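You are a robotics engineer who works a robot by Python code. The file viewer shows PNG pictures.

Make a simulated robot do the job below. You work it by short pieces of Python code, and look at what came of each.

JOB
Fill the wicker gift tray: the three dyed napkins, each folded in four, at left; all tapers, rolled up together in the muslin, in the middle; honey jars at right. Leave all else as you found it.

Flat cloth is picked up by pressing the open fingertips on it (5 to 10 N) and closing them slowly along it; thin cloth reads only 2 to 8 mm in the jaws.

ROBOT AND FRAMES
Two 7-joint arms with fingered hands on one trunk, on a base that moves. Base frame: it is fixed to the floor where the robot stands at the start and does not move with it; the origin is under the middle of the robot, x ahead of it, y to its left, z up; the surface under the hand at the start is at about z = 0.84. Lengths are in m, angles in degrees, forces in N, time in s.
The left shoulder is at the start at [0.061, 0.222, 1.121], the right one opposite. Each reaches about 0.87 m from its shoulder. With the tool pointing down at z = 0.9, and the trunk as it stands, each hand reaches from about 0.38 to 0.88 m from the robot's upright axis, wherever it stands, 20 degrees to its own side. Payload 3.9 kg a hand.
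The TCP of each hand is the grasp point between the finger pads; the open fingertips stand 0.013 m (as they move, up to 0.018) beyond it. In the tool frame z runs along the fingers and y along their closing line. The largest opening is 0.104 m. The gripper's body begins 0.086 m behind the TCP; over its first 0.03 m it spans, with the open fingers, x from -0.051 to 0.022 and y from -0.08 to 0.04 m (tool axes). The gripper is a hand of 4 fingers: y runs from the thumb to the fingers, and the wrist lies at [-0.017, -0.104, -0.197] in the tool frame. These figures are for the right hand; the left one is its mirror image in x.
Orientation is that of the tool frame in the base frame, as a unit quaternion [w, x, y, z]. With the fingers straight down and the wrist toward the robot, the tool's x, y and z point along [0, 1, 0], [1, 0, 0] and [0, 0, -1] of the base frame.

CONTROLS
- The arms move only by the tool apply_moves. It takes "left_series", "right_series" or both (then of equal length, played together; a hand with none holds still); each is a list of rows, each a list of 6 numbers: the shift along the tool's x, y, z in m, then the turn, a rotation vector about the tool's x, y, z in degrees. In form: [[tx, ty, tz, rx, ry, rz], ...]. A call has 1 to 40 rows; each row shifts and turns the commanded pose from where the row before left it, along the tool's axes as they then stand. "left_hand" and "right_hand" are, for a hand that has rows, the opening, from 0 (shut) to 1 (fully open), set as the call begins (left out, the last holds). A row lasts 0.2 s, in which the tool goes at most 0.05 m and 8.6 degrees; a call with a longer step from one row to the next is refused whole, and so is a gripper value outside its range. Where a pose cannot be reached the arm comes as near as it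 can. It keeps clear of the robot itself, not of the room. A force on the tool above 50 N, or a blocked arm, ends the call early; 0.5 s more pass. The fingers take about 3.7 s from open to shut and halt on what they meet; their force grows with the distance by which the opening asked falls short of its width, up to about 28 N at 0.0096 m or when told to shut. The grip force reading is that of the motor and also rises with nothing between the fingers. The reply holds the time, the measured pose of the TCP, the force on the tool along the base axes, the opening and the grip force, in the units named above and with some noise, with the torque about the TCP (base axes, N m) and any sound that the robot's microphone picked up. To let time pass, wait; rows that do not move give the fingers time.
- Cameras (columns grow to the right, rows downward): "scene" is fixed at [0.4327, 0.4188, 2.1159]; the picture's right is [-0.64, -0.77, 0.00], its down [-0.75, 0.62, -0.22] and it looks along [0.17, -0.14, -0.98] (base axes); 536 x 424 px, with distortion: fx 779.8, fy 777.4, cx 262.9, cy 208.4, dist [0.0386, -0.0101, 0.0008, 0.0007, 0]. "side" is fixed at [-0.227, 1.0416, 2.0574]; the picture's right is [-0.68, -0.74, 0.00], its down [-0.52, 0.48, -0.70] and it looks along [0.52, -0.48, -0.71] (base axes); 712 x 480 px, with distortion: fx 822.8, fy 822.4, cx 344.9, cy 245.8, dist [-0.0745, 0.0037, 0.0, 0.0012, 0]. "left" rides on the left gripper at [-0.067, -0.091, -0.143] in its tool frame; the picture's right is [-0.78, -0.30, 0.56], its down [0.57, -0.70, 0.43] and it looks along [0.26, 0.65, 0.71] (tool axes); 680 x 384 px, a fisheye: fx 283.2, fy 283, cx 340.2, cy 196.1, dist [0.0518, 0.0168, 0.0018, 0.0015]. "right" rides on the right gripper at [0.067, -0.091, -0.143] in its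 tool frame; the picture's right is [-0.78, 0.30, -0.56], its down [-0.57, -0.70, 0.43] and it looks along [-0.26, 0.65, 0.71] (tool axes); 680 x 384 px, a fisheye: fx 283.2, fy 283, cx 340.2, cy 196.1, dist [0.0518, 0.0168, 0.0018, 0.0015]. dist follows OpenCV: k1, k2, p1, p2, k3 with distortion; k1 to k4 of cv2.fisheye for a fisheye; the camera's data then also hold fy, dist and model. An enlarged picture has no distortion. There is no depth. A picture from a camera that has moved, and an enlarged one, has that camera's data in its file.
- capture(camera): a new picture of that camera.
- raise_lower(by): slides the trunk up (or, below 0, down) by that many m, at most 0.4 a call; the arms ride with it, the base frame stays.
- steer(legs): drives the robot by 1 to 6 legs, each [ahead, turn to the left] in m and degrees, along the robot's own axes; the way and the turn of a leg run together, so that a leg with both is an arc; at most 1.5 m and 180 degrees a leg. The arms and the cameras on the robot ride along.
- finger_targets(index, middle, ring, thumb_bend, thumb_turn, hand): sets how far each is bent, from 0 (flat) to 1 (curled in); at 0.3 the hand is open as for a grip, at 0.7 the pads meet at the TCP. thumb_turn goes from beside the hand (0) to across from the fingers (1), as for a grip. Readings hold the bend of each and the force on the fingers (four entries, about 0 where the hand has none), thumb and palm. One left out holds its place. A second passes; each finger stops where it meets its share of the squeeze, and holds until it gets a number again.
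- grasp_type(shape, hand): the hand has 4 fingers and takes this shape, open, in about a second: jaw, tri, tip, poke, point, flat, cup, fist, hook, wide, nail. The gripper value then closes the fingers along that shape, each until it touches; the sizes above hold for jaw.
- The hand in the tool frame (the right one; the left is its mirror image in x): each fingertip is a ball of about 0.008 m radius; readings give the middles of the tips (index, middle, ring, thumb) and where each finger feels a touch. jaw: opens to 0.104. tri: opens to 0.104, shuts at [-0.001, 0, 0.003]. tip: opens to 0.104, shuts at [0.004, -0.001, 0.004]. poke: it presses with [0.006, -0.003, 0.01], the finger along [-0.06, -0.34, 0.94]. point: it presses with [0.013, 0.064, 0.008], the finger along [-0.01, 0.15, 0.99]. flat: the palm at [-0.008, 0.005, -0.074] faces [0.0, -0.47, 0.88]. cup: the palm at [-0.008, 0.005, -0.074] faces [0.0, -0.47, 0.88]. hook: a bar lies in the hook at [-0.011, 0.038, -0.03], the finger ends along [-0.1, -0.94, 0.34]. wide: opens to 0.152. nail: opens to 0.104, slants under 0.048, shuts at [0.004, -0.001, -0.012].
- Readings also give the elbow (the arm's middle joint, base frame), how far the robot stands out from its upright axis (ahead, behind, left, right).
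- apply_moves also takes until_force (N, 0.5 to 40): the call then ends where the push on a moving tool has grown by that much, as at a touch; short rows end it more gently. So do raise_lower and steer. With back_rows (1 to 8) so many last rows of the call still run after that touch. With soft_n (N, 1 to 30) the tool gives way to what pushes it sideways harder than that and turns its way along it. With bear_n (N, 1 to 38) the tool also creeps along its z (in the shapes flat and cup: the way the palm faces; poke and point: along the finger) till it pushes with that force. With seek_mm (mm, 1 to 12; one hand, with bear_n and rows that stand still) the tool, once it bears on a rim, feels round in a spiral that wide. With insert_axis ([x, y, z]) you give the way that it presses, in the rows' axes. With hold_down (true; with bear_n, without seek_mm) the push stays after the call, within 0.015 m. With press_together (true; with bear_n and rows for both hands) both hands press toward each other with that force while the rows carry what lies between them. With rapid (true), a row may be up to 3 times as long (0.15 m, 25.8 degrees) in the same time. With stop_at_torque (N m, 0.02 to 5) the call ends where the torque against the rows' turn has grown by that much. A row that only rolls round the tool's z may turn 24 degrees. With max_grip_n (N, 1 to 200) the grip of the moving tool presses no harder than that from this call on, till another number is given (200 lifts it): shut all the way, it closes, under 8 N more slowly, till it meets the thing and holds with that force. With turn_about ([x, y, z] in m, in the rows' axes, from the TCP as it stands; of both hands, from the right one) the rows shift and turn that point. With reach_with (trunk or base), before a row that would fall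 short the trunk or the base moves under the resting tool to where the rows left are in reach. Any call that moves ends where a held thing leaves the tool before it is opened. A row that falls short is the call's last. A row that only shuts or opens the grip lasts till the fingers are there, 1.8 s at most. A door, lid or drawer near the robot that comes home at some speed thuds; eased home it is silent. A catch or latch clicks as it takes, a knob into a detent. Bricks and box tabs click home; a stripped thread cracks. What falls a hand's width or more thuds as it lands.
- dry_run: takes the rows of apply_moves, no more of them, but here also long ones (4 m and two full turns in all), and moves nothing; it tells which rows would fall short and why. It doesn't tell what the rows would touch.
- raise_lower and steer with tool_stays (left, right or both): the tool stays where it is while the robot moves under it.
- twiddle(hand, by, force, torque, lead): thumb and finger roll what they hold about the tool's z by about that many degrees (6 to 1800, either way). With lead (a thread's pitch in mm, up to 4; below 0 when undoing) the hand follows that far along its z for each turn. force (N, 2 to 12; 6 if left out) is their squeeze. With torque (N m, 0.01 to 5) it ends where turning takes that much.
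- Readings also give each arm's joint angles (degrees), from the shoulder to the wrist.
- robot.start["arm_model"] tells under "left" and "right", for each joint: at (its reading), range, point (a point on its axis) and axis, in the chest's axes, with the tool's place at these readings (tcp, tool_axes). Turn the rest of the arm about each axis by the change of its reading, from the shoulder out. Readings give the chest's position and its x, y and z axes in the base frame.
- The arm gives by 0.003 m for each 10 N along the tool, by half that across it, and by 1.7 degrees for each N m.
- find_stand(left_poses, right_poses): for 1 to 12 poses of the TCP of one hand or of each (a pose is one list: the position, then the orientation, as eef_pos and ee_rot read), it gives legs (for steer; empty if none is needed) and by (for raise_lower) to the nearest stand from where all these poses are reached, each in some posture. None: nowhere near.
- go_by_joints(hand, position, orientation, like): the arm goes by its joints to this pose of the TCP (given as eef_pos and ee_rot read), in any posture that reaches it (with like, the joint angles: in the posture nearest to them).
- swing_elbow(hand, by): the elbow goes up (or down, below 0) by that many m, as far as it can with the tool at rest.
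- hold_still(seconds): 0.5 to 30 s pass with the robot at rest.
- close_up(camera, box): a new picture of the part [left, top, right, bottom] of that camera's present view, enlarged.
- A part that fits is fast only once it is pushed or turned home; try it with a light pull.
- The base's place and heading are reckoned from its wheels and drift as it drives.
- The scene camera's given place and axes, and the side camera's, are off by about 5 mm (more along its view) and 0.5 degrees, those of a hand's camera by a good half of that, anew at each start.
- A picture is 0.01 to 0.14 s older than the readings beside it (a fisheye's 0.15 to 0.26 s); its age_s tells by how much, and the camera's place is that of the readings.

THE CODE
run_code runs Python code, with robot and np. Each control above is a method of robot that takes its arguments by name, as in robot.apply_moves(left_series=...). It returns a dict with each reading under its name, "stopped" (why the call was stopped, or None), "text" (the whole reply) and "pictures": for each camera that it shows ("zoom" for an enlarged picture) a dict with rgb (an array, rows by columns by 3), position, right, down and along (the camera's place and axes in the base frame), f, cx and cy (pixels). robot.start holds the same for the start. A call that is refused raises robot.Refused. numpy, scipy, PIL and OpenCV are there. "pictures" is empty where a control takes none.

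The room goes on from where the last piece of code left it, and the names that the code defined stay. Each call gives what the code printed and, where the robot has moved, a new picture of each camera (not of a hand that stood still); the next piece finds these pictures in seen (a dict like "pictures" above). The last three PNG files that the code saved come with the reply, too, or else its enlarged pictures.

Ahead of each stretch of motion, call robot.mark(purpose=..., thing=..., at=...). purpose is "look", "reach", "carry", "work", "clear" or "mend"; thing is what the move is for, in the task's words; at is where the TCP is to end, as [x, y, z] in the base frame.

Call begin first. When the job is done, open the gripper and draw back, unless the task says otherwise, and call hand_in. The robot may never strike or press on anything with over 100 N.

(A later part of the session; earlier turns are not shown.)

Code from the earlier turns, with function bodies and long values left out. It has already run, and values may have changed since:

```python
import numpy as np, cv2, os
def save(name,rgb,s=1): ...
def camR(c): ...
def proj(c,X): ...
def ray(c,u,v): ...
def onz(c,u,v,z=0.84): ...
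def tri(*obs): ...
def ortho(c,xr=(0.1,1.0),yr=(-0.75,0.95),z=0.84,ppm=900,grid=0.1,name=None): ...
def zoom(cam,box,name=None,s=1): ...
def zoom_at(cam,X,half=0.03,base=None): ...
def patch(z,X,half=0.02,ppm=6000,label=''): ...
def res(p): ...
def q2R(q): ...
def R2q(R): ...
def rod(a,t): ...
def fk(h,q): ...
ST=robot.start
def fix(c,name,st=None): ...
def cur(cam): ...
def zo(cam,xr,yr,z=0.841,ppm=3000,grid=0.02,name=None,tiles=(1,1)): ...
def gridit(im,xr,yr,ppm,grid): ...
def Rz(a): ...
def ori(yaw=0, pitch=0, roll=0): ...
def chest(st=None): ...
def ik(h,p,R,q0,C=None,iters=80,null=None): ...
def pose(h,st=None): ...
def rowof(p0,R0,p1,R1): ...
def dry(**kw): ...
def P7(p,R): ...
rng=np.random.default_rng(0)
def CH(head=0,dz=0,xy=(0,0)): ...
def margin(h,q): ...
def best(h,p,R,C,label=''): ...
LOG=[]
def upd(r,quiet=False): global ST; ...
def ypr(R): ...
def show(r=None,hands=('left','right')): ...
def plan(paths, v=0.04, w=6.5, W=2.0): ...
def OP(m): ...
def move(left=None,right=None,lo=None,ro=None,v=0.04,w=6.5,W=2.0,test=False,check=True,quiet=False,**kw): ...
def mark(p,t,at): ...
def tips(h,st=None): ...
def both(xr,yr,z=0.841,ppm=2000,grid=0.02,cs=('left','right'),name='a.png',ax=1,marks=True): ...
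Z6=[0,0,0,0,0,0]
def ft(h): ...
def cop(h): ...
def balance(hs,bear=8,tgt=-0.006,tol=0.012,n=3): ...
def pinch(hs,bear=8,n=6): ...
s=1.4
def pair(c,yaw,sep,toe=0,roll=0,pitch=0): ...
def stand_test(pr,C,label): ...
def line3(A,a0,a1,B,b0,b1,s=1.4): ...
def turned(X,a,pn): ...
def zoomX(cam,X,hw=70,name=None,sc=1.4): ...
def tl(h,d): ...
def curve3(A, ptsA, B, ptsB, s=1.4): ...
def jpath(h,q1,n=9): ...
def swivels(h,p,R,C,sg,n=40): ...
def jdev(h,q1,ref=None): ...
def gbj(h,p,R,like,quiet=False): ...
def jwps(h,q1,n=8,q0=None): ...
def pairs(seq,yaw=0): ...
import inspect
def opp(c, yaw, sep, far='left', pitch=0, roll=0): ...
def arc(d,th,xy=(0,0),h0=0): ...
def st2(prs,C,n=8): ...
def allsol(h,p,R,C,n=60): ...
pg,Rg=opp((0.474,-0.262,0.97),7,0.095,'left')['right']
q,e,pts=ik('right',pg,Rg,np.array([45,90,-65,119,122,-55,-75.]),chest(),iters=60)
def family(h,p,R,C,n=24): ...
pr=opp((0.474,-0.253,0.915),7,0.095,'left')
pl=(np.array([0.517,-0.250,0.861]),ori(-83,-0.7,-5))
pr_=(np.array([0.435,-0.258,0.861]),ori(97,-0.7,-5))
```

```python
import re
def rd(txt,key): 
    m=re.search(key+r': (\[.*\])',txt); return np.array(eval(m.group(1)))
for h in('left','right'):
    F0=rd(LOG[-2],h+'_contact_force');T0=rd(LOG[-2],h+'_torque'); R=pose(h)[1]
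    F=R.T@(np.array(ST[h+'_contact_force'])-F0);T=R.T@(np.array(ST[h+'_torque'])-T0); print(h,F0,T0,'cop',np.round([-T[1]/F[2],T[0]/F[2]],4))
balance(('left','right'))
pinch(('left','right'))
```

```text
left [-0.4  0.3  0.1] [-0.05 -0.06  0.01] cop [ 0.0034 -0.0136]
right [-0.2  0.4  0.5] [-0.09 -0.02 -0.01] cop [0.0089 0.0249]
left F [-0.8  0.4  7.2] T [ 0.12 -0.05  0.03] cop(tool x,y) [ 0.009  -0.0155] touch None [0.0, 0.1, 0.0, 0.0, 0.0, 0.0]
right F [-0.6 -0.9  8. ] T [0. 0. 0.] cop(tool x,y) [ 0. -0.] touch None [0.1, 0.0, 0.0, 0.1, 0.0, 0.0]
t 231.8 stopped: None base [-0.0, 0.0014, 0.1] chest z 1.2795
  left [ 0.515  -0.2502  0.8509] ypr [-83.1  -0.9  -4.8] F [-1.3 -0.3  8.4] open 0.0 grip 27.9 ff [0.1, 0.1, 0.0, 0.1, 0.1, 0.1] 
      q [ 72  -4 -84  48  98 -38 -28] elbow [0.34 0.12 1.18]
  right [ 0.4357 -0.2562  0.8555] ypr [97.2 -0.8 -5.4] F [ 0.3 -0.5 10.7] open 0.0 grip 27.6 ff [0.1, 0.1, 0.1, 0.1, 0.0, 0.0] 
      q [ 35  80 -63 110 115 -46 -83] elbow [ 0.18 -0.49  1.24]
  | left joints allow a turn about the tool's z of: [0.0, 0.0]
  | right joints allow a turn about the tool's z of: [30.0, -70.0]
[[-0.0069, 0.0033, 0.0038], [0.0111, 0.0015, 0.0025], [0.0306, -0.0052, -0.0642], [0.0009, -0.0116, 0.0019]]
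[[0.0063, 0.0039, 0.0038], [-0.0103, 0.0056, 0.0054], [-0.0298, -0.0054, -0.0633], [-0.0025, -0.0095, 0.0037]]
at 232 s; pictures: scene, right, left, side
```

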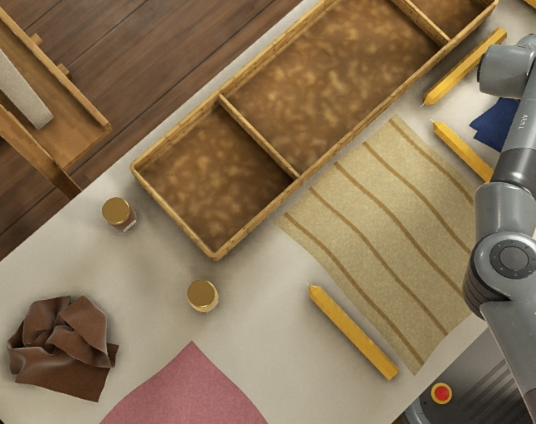

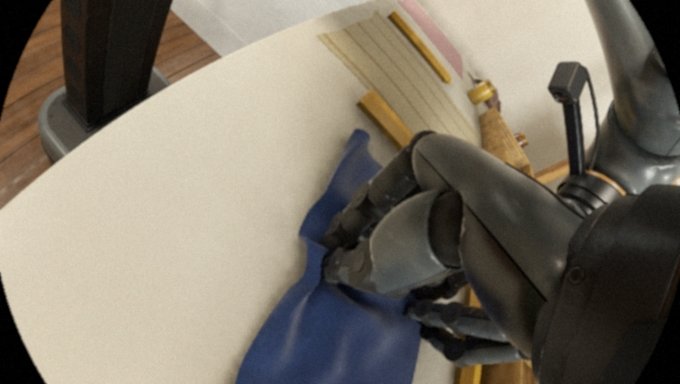

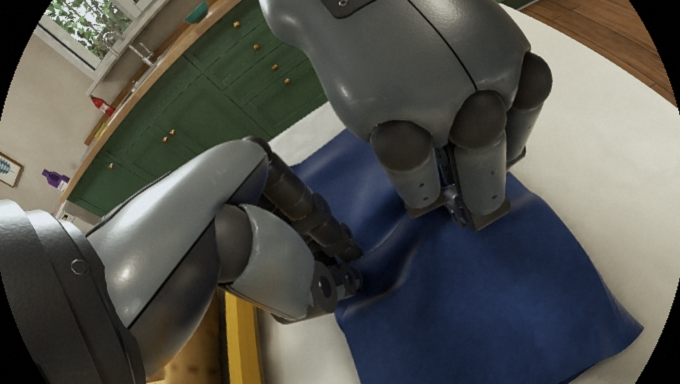

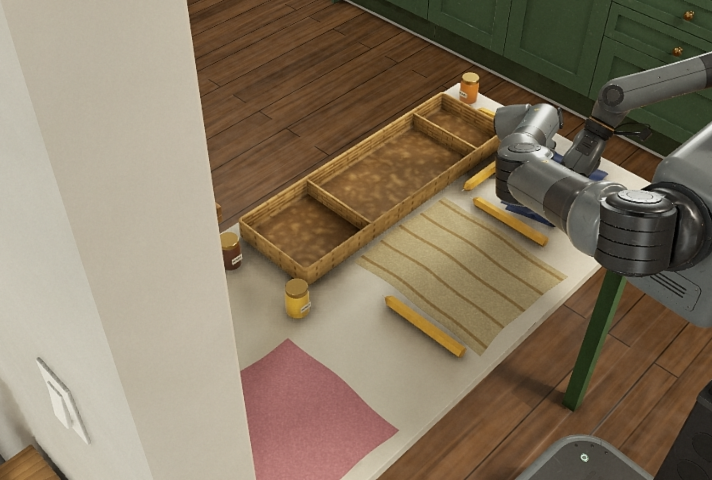

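```python
mark('work','second fold of the blue napkin',(0.476,-0.253,1.03))
pl0,Rl0=pose('left'); pr0,Rr0=pose('right')
r=move(left=[((0.516,-0.250,0.915),ori(-83,0,-5))],right=[((0.435,-0.257,0.918),ori(97,0,-5))],v=0.015)
zoomX('left',np.array([0.48,-0.25,0.87]),120,'a.png');zoomX('right',np.array([0.44,-0.26,0.87]),120,'b.png')
```

```text
t 233.5 stopped: None base [-0.0, 0.0014, 0.1] chest z 1.2794
  left [ 0.5168 -0.2499  0.9101] ypr [-83.3   0.5  -5.3] F [-2.5 -0.9 -0.4] open 0.0 grip 28.2 ff [0.0, 0.1, 0.1, 0.1, 0.0, 0.1] 
      q [ 77   3 -84  60  96 -41 -18] elbow [0.36 0.14 1.21]
  right [ 0.4356 -0.2577  0.9144] ypr [97.1 -0.5 -4.9] F [1.9 1.6 0.1] open 0.0 grip 27.7 ff [0.0, 0.0, 0.1, 0.1, 0.1, 0.0] 
      q [ 37  87 -59 117 118 -49 -79] elbow [ 0.17 -0.5   1.28]
  | left joints allow a turn about the tool's z of: [20.0, -10.0]
  | right joints allow a turn about the tool's z of: [30.0, -70.0]
at 234 s; pictures: scene, right, left, side, a.png, b.png
```

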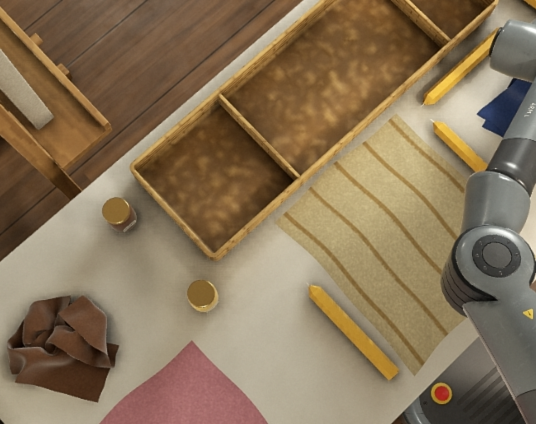

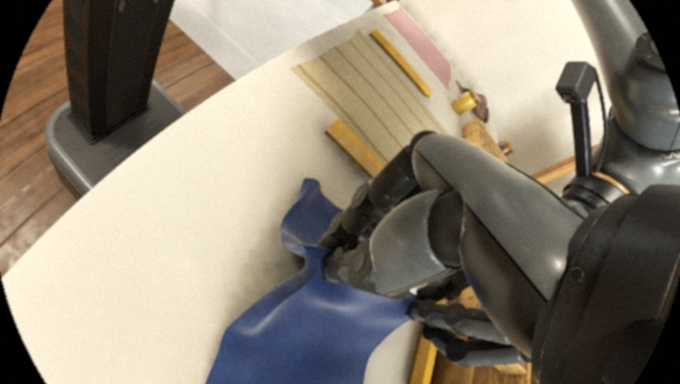

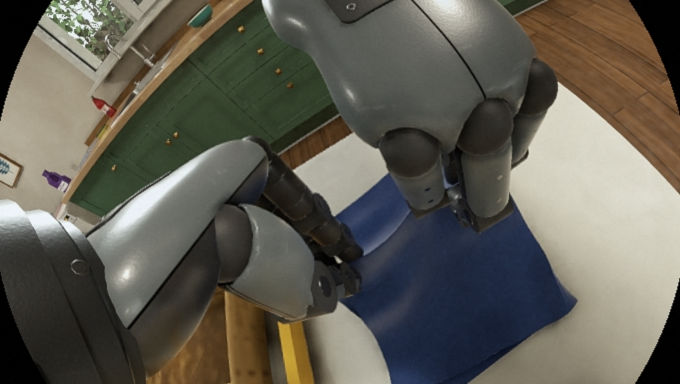

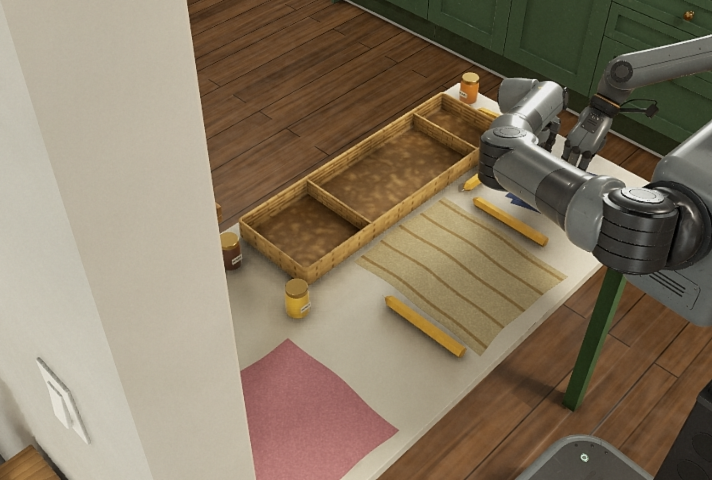

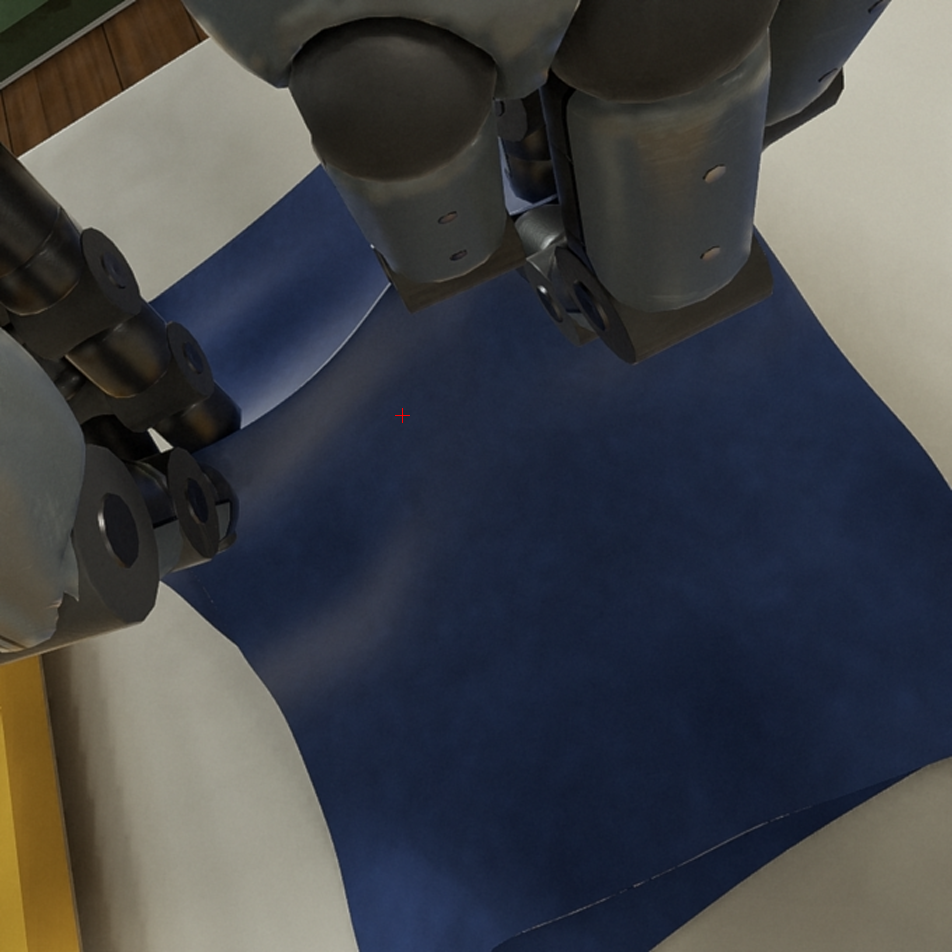

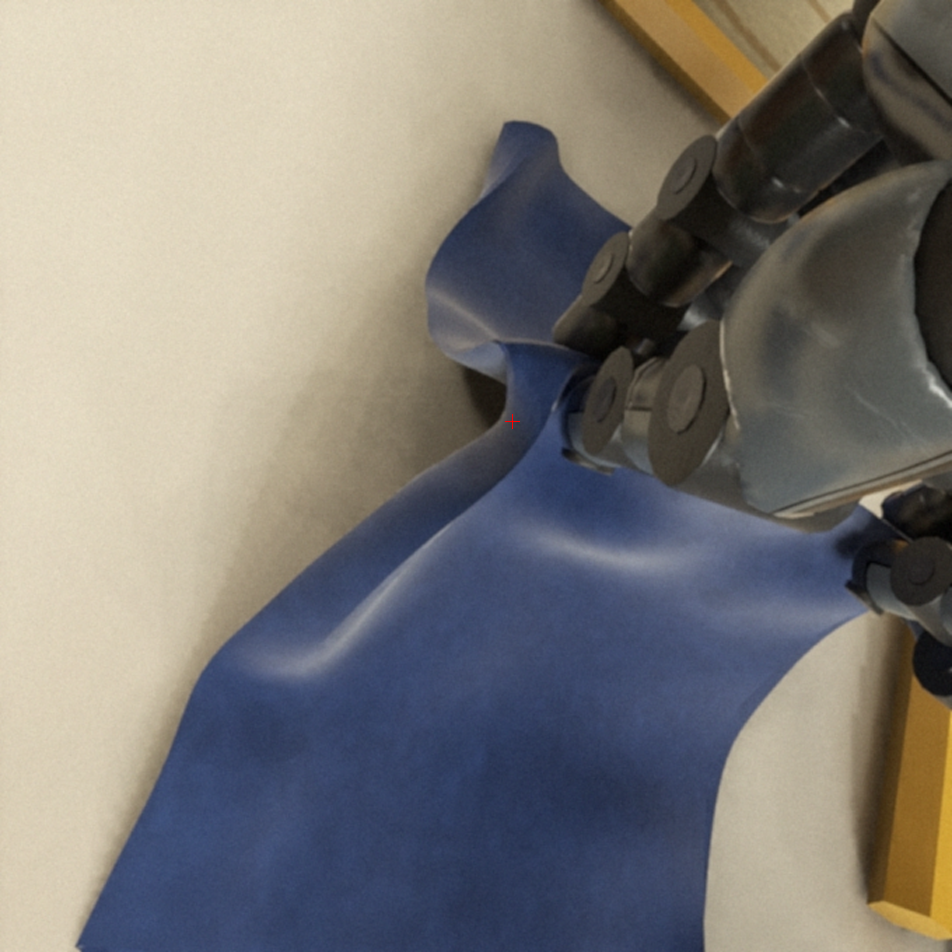

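```python
r=move(left=[((0.514,-0.250,1.06),ori(-83,0,-5))],right=[((0.4365,-0.257,1.06),ori(97,0,-5))],v=0.025)
xy,head=arc(0.17,16)
for dz in (0.16,0.10):
    C=CH(head,dz,xy)
    print(dz,st2([opp((0.696,-0.089,1.06),23,0.08,'left',0,5),opp((0.727,0.19,1.04),2.5,0.08,'left',0,5),opp((0.727,0.315,0.868),2.5,0.08,'left',0,5),opp((0.727,0.315,0.96),2.5,0.08,'left',0,5)],C))
zoomX('side',np.array([0.48,-0.25,0.98]),70,'a.png');zoomX('right',np.array([0.46,-0.26,0.98]),120,'b.png');zoomX('left',np.array([0.47,-0.26,0.98]),120,'c.png')
```

```text
t 235.8 stopped: None base [-0.0, 0.0014, 0.1] chest z 1.2791
  left [ 0.514  -0.2497  1.0598] ypr [-82.9  -0.   -5.1] F [-0.3  0.2 -0.5] open 0.0 grip 28.0 ff [0.0, 0.0, 0.1, 0.1, 0.0, 0.0] 
      q [ 90  14 -78  75  99 -49  -7] elbow [0.38 0.17 1.29]
  right [ 0.4362 -0.257   1.0594] ypr [96.7  0.1 -4.8] F [-0.2  0.5  0.1] open 0.0 grip 28.2 ff [0.0, 0.0, 0.0, 0.1, 0.0, 0.0] 
      q [ 45 100 -47 124 132 -60 -72] elbow [ 0.14 -0.5   1.34]
  | left joints allow a turn about the tool's z of: [40.0, -70.0]
  | right joints allow a turn about the tool's z of: [40.0, -70.0]
0.16 l  38 r  21 | l  34 r  35 | l  -- r  43 | l  29 r  47 |
0.1 l  37 r  22 | l  31 r  33 | l  -- r  48 | l  28 r  54 |
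at 237 s; pictures: scene, right, left, side, a.png, b.png, c.png
```

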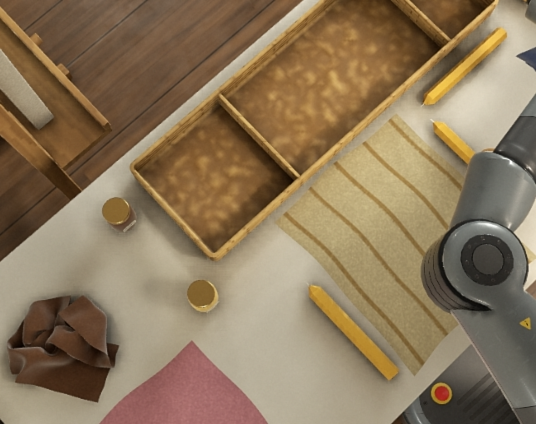

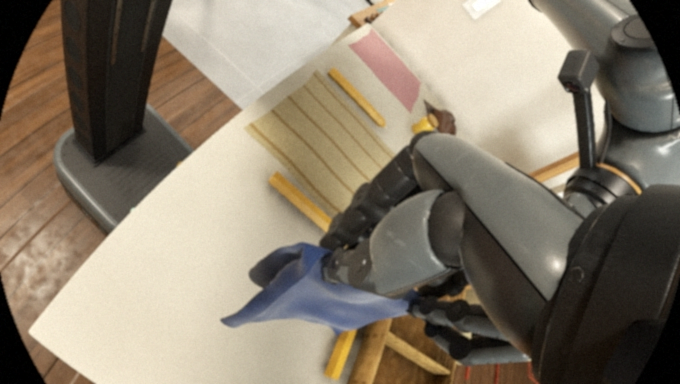

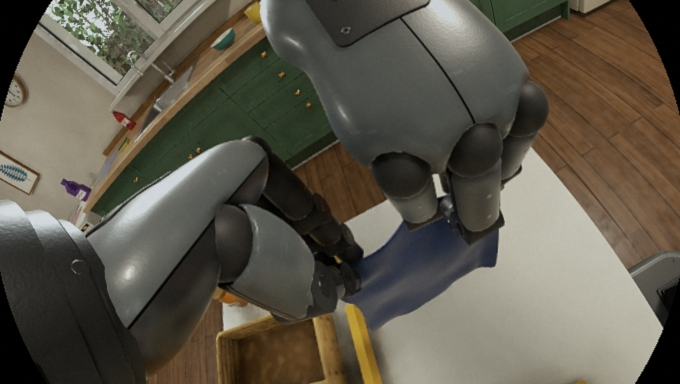

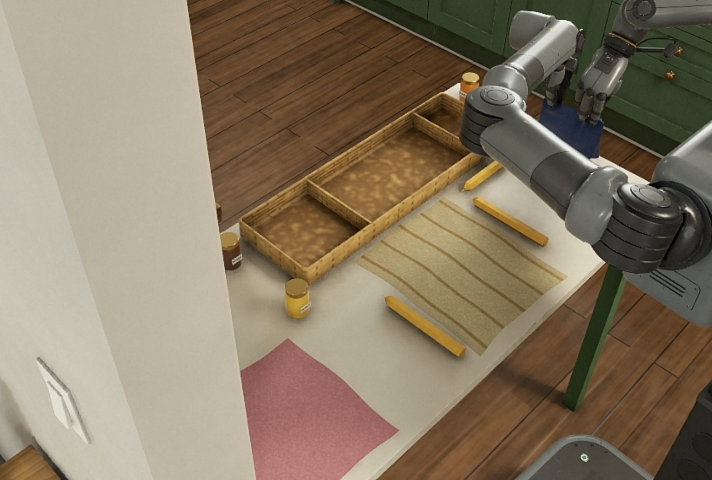

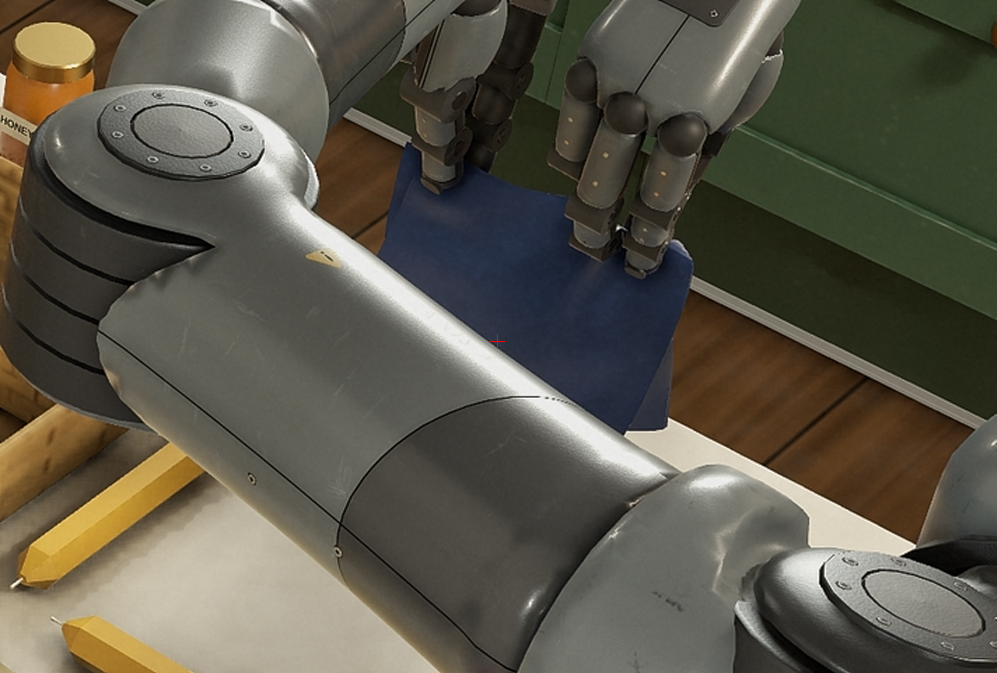

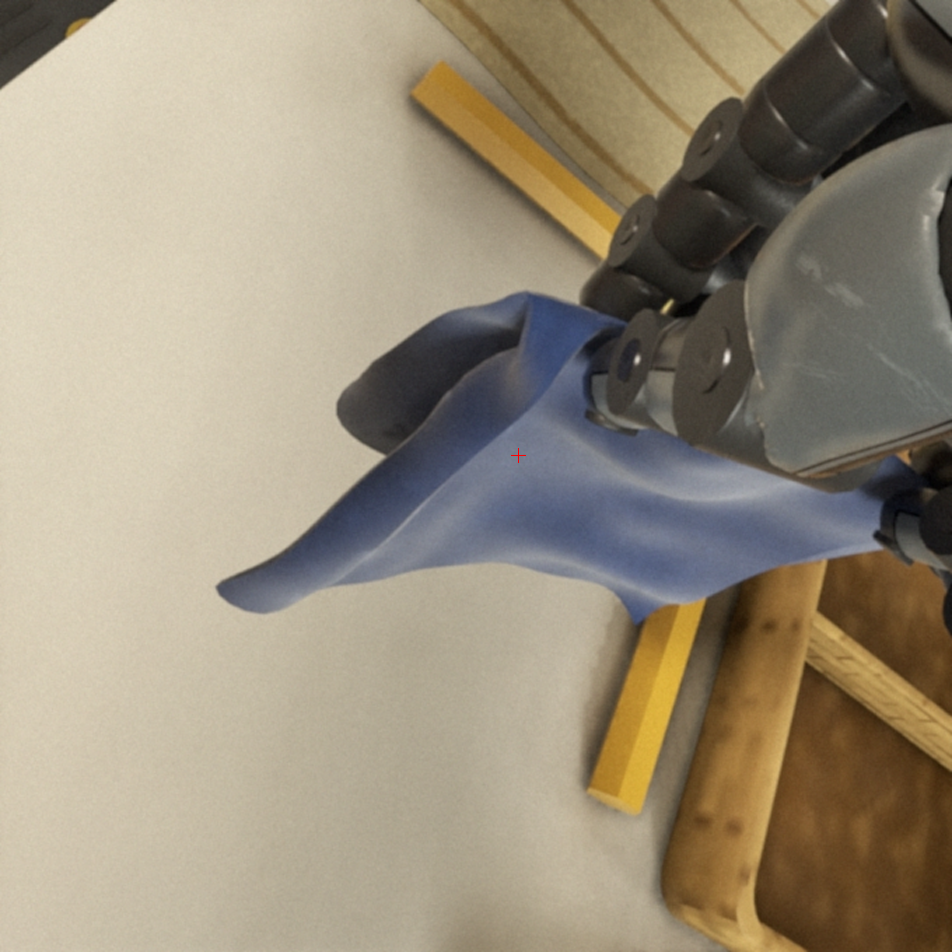

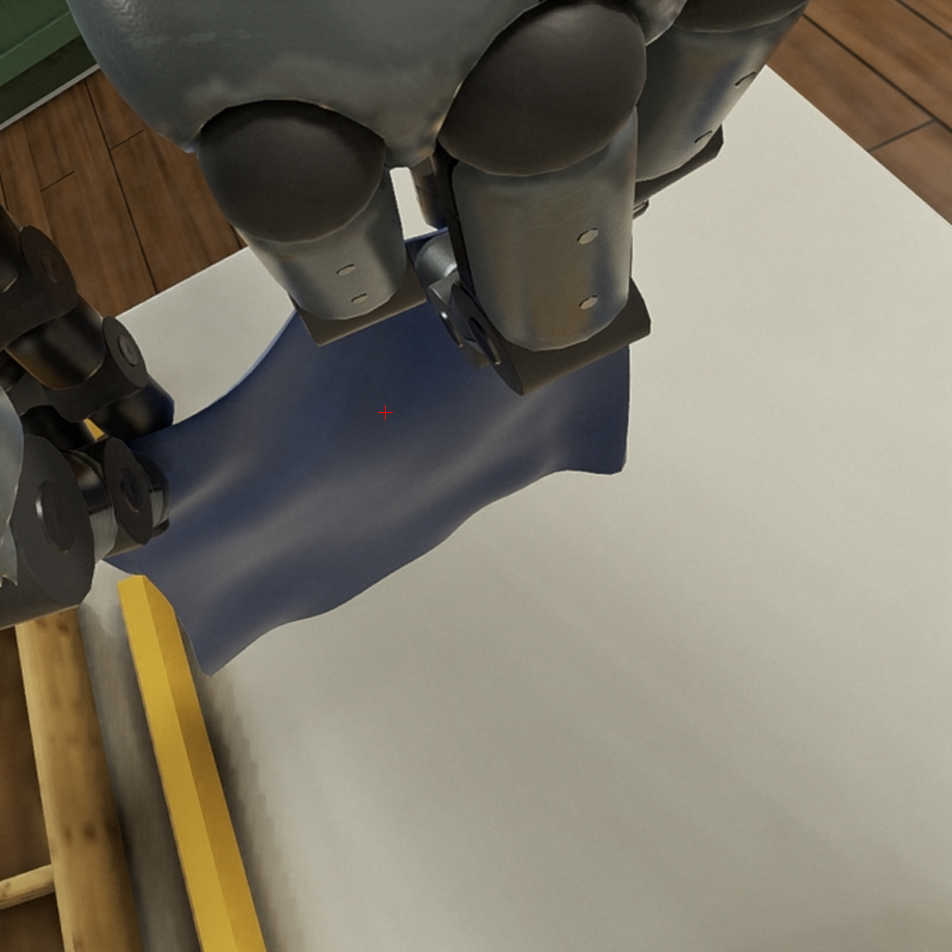

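```python
for d,th in ((0.20,12),(0.22,12),(0.22,18)):
    xy,head=arc(d,th)
    C=CH(head,0.16,xy)
    print(d,th,np.round(xy,3),st2([opp((0.727,0.19,1.04),2.5,0.08,'left',0,5),opp((0.727,0.315,0.868),2.5,0.08,'left',0,5),opp((0.727,0.315,0.96),2.5,0.08,'left',0,5)],C))
```

```text
0.2 12 [0.199 0.021] l  43 r  26 | l  38 r  36 | l  36 r  44 |
0.22 12 [0.218 0.023] l  23 r  30 | l  36 r  39 | l  37 r  44 |
0.22 18 [0.216 0.034] l  36 r  22 | l  39 r  51 | l  37 r  46 |
at 237 s; pictures: none, as the robot has not moved
```

```python
mark('carry','folded blue napkin to the left compartment',(0.727,0.315,0.868))
r=upd(robot.steer(legs=[[0.20,12]]),True); show(None)
pl,Rl=pose('left'); pr_,Rr=pose('right'); print(np.linalg.norm(pl-pr_))
def oppw(seq,sep,roll=5,far='left'):
    L=[];R=[]
    for it in seq:
        c,yaw=it[:2]; v=tuple(it[2:3]); o=opp(c,yaw,sep,far,0,roll); L.append(o['left']+v); R.append(o['right']+v)
    return dict(left=L,right=R)
r=move(**oppw([((0.730,0.205,1.05),2.5)],0.078),v=0.03)
```

```text
t 238.8 stopped: None base [0.1991, 0.0212, 11.7] chest z 1.2793
  left [ 0.7538 -0.1188  1.06  ] ypr [-71.3  -0.1  -5. ] F [-0.3 -0.5 -0.4] open 0.0 grip 28.1 ff [0.0, 0.1, 0.1, 0.1, 0.0, 0.0] 
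      q [ 90  14 -77  75  99 -49  -7] elbow [0.54 0.27 1.29]
  right [ 0.6795 -0.1417  1.0592] ypr [108.4   0.4  -4.7] F [-0.6  0.   0.5] open 0.0 grip 28.4 ff [0.0, 0.0, 0.1, 0.0, 0.1, 0.0] 
      q [ 45 100 -47 124 131 -60 -72] elbow [ 0.44 -0.44  1.34]
0.07775307067891277
t 242.6 stopped: None base [0.199, 0.0211, 11.7] chest z 1.2793
  left [0.769  0.2071 1.0499] ypr [-87.4   0.   -5.3] F [-0.2 -0.2 -0.3] open 0.0 grip 28.0 ff [0.0, 0.1, 0.1, 0.1, 0.0, 0.0] 
      q [ 74  47 -65  78 118 -74 -56] elbow [0.47 0.44 1.27]
  right [0.6913 0.2041 1.0501] ypr [92.6  0.1 -5. ] F [-0.4  0.2  0.1] open 0.0 grip 27.8 ff [0.1, 0.1, 0.1, 0.0, 0.0, 0.0] 
      q [ 69  43 -67 110  76 -55  -2] elbow [ 0.61 -0.24  1.24]
  | left joints allow a turn about the tool's z of: [60.0, -70.0]
  | right joints allow a turn about the tool's z of: [150.0, -70.0]
at 243 s; pictures: scene, right, left, side
```

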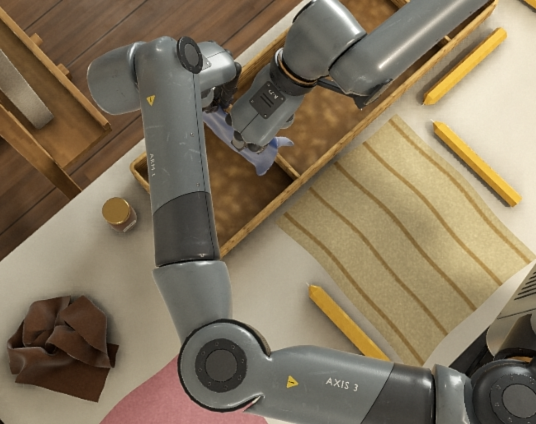

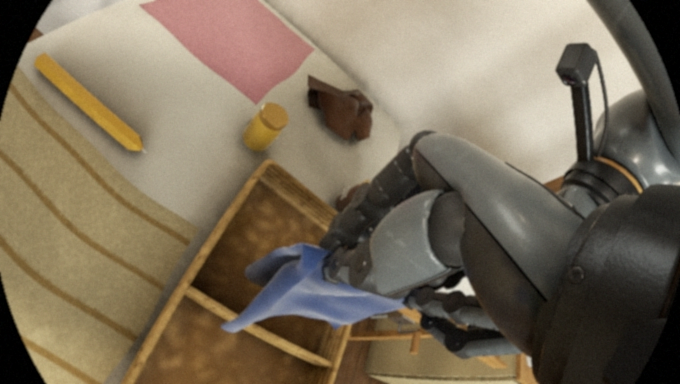

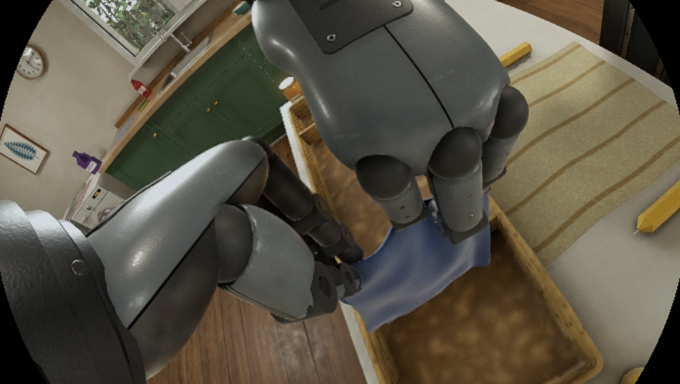

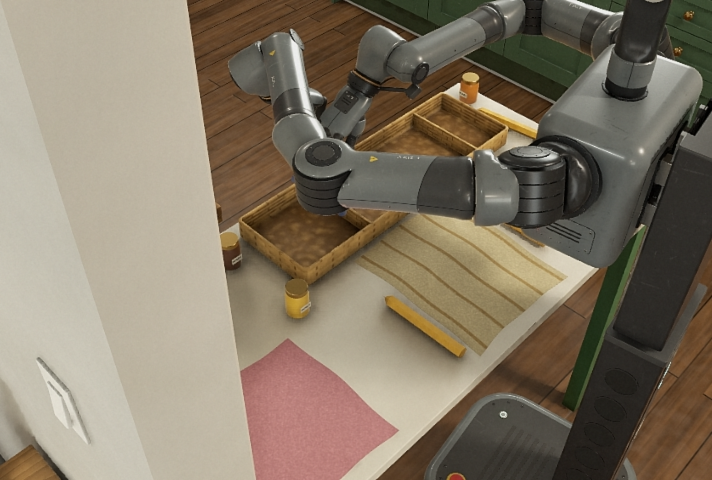

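```python
both((0.58,0.87),(0.10,0.42),z=0.888,ppm=1500,cs=('scene','left','right'))
zs=zoomX('scene',np.array([0.72,0.2,0.93]),65,'b.png'); zr=zoomX('right',np.array([0.70,0.2,0.93]),110,'c.png')
```

```text
at 244 s; pictures: a.png, b.png, c.png
```

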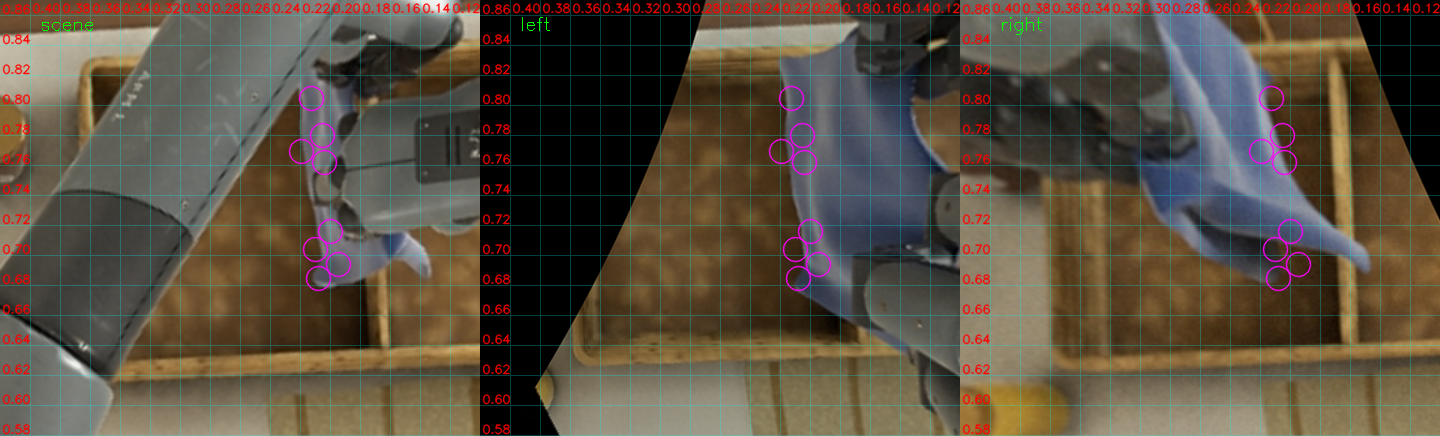

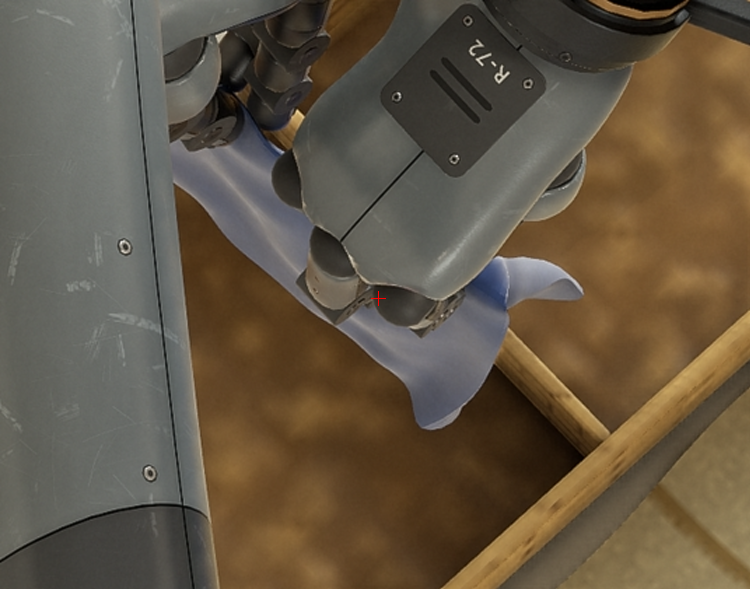

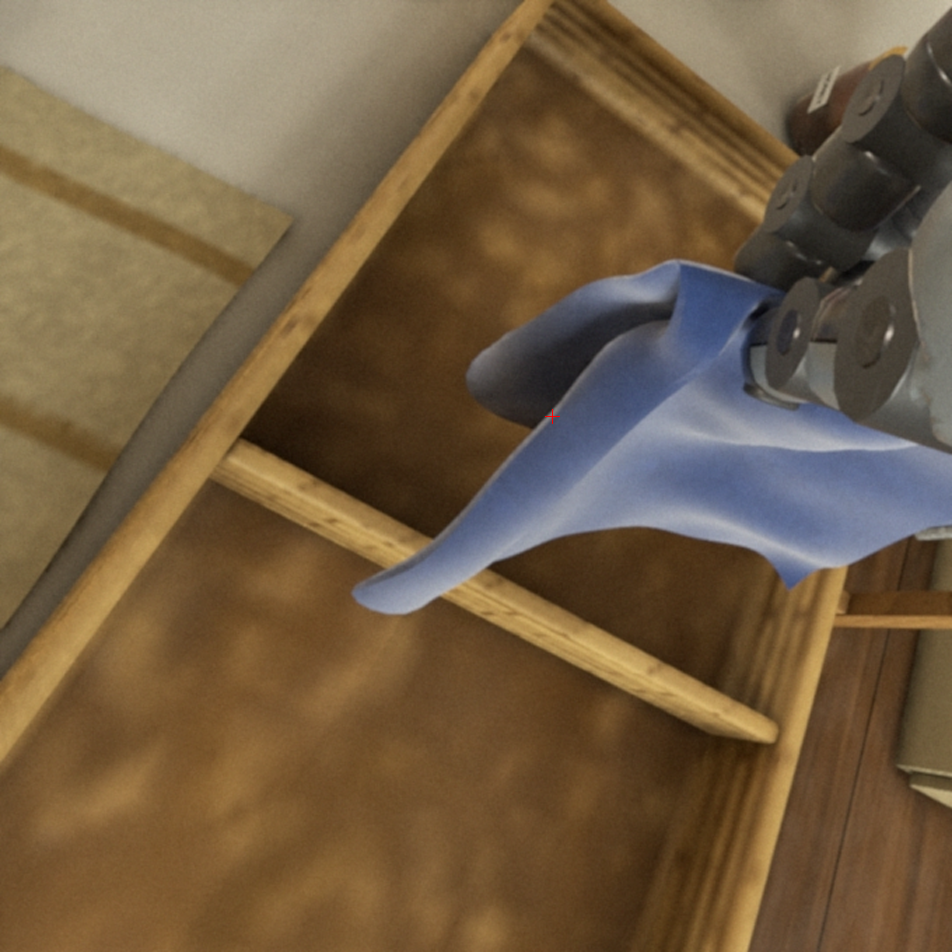

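```python
print(tri((zs,583/s,293/s),(zr,353/s,594/s)))
print(tri((zs,428/s,430/s),(zr,467/s,378/s)))
print(onz(zr,792/s,588/s,0.92))
```

```text
(array([0.6779, 0.1431, 0.9276]), [0.002, 0.002])
(array([0.6824, 0.2101, 0.888 ]), [0.0015, 0.0015])
[0.7994 0.2017 0.92  ]
at 244 s; pictures: none, as the robot has not moved
```

```python
r=move(**oppw([((0.732,0.245,1.04),2.5),((0.732,0.242,1.003),2.5),((0.732,0.198,0.994),2.5),((0.732,0.207,0.972),2.5)],0.078),v=0.014)
zs=zoomX('scene',np.array([0.72,0.2,0.9]),65,'b.png'); zr=zoomX('right',np.array([0.70,0.2,0.88]),110,'c.png'); zl=zoomX('left',np.array([0.72,0.22,0.88]),110,'a.png')
```

```text
t 247.1 stopped: None base [0.199, 0.0211, 11.7] chest z 1.2795
  left [0.7715 0.2084 0.9722] ypr [-87.4  -0.1  -4.6] F [ 0.  -0.4 -0.3] open 0.0 grip 28.1 ff [0.0, 0.0, 0.0, 0.0, 0.0, 0.1] 
      q [ 69  42 -67  74 115 -69 -62] elbow [0.47 0.43 1.24]
  right [0.6931 0.2047 0.9712] ypr [92.6  0.1 -5. ] F [-0.5  0.2  0.4] open 0.0 grip 28.1 ff [0.0, 0.0, 0.1, 0.0, 0.0, 0.0] 
      q [ 64  40 -73 106  69 -48  -4] elbow [ 0.6  -0.24  1.21]
  | left joints allow a turn about the tool's z of: [40.0, -70.0]
  | right joints allow a turn about the tool's z of: [120.0, -70.0]
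at 247 s; pictures: scene, right, left, side, b.png, c.png, a.png
```

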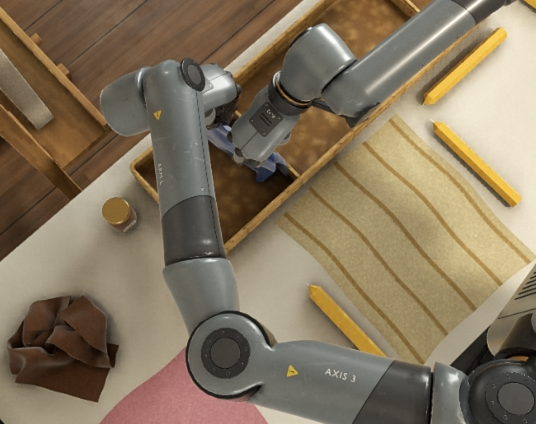

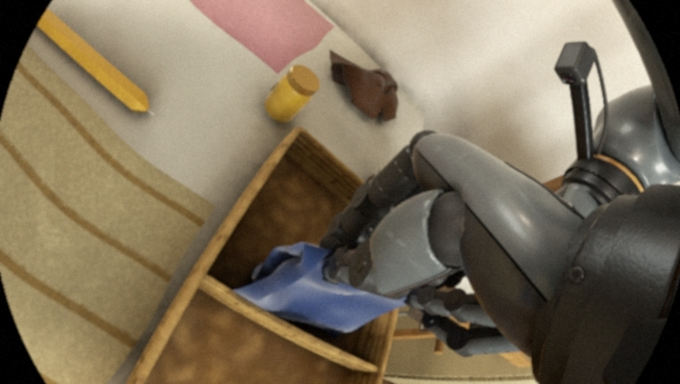

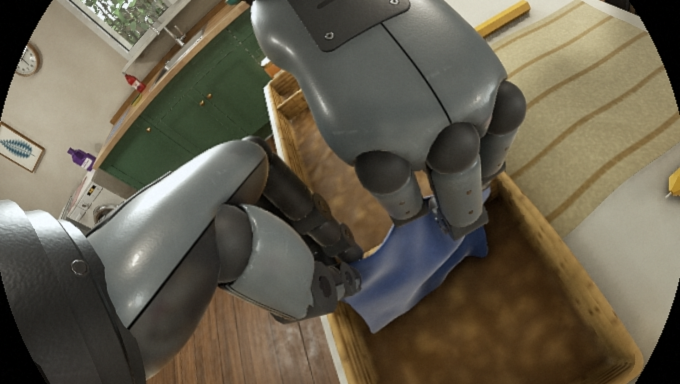

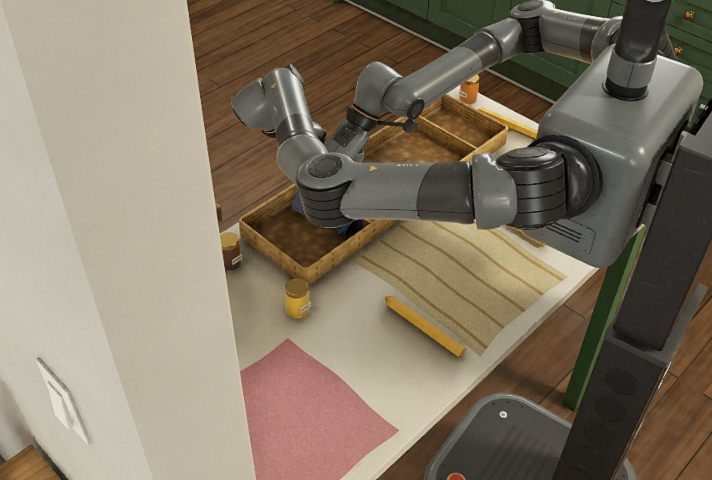

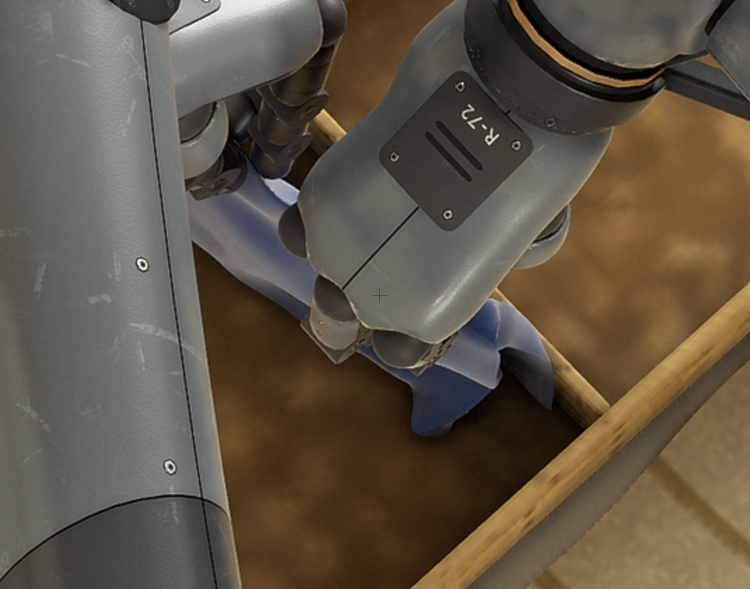

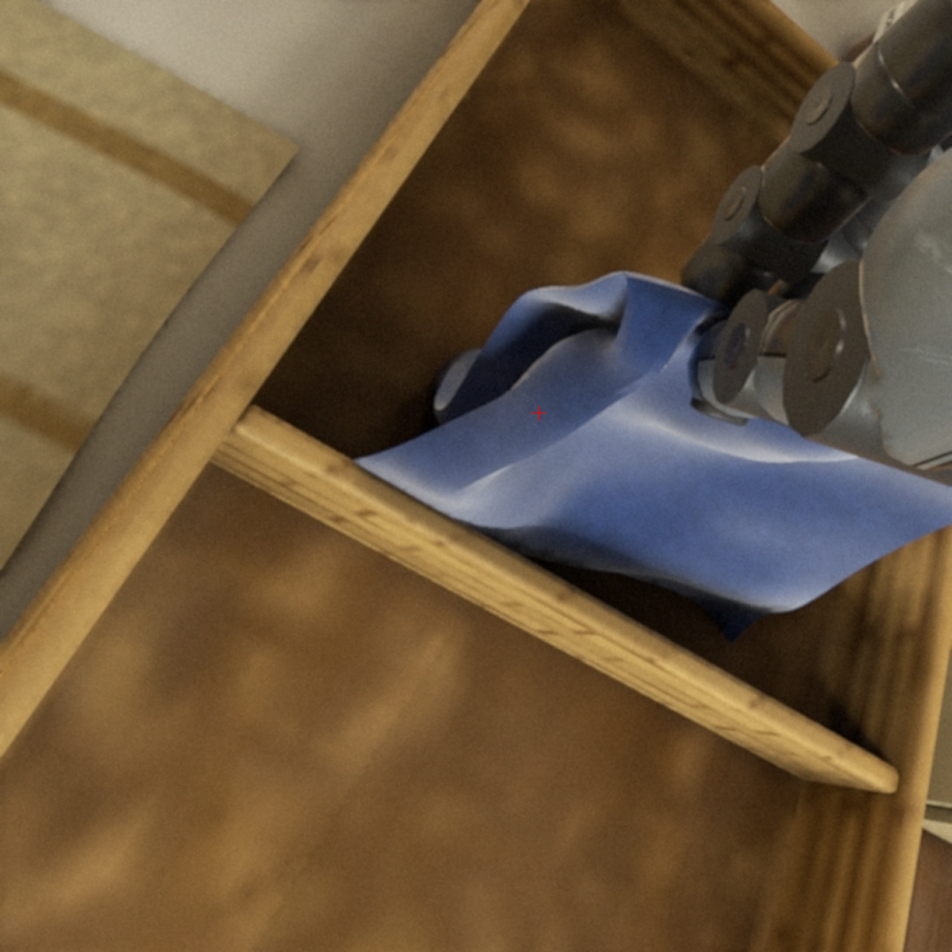

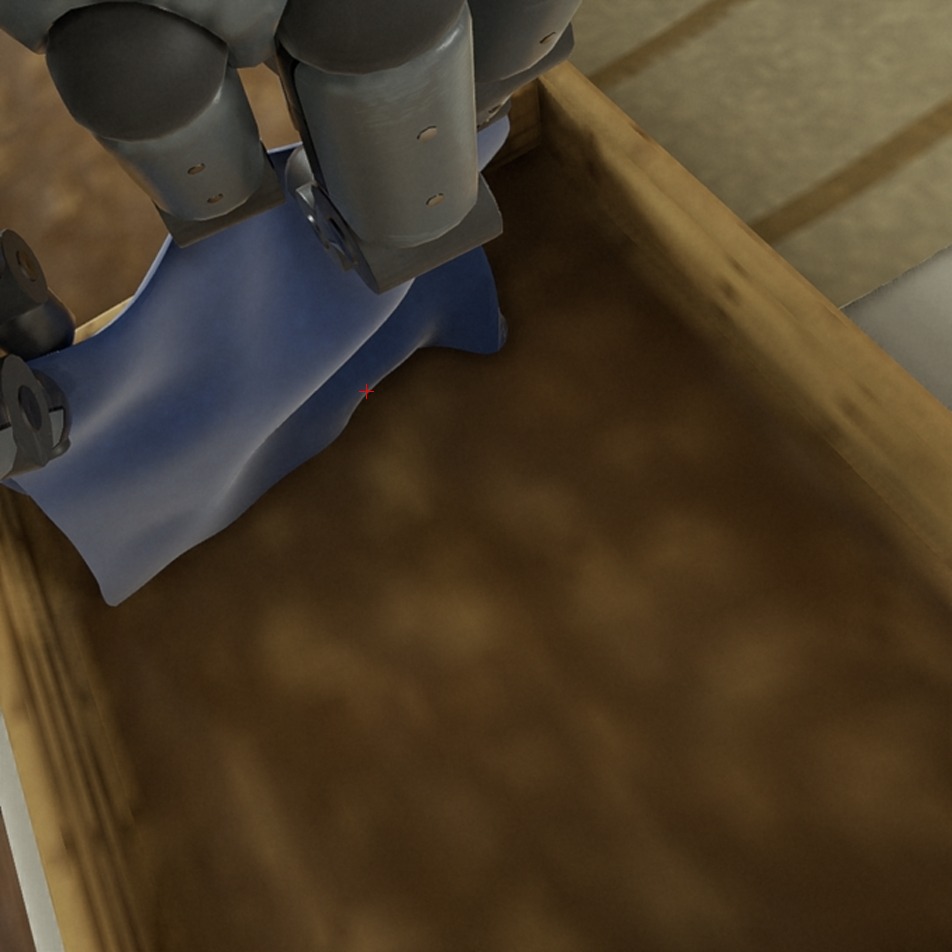

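```python
r=move(**oppw([((0.732,0.200,1.003),2.5),((0.732,0.190,1.004),2.5)],0.078),v=0.014,quiet=True)
zs=zoomX('scene',np.array([0.72,0.2,0.9]),65,'b.png'); zr=zoomX('right',np.array([0.70,0.2,0.88]),110,'c.png'); zl=zoomX('left',np.array([0.72,0.22,0.88]),110,'a.png')
```

```text
at 249 s; pictures: scene, right, left, side, b.png, c.png, a.png
```

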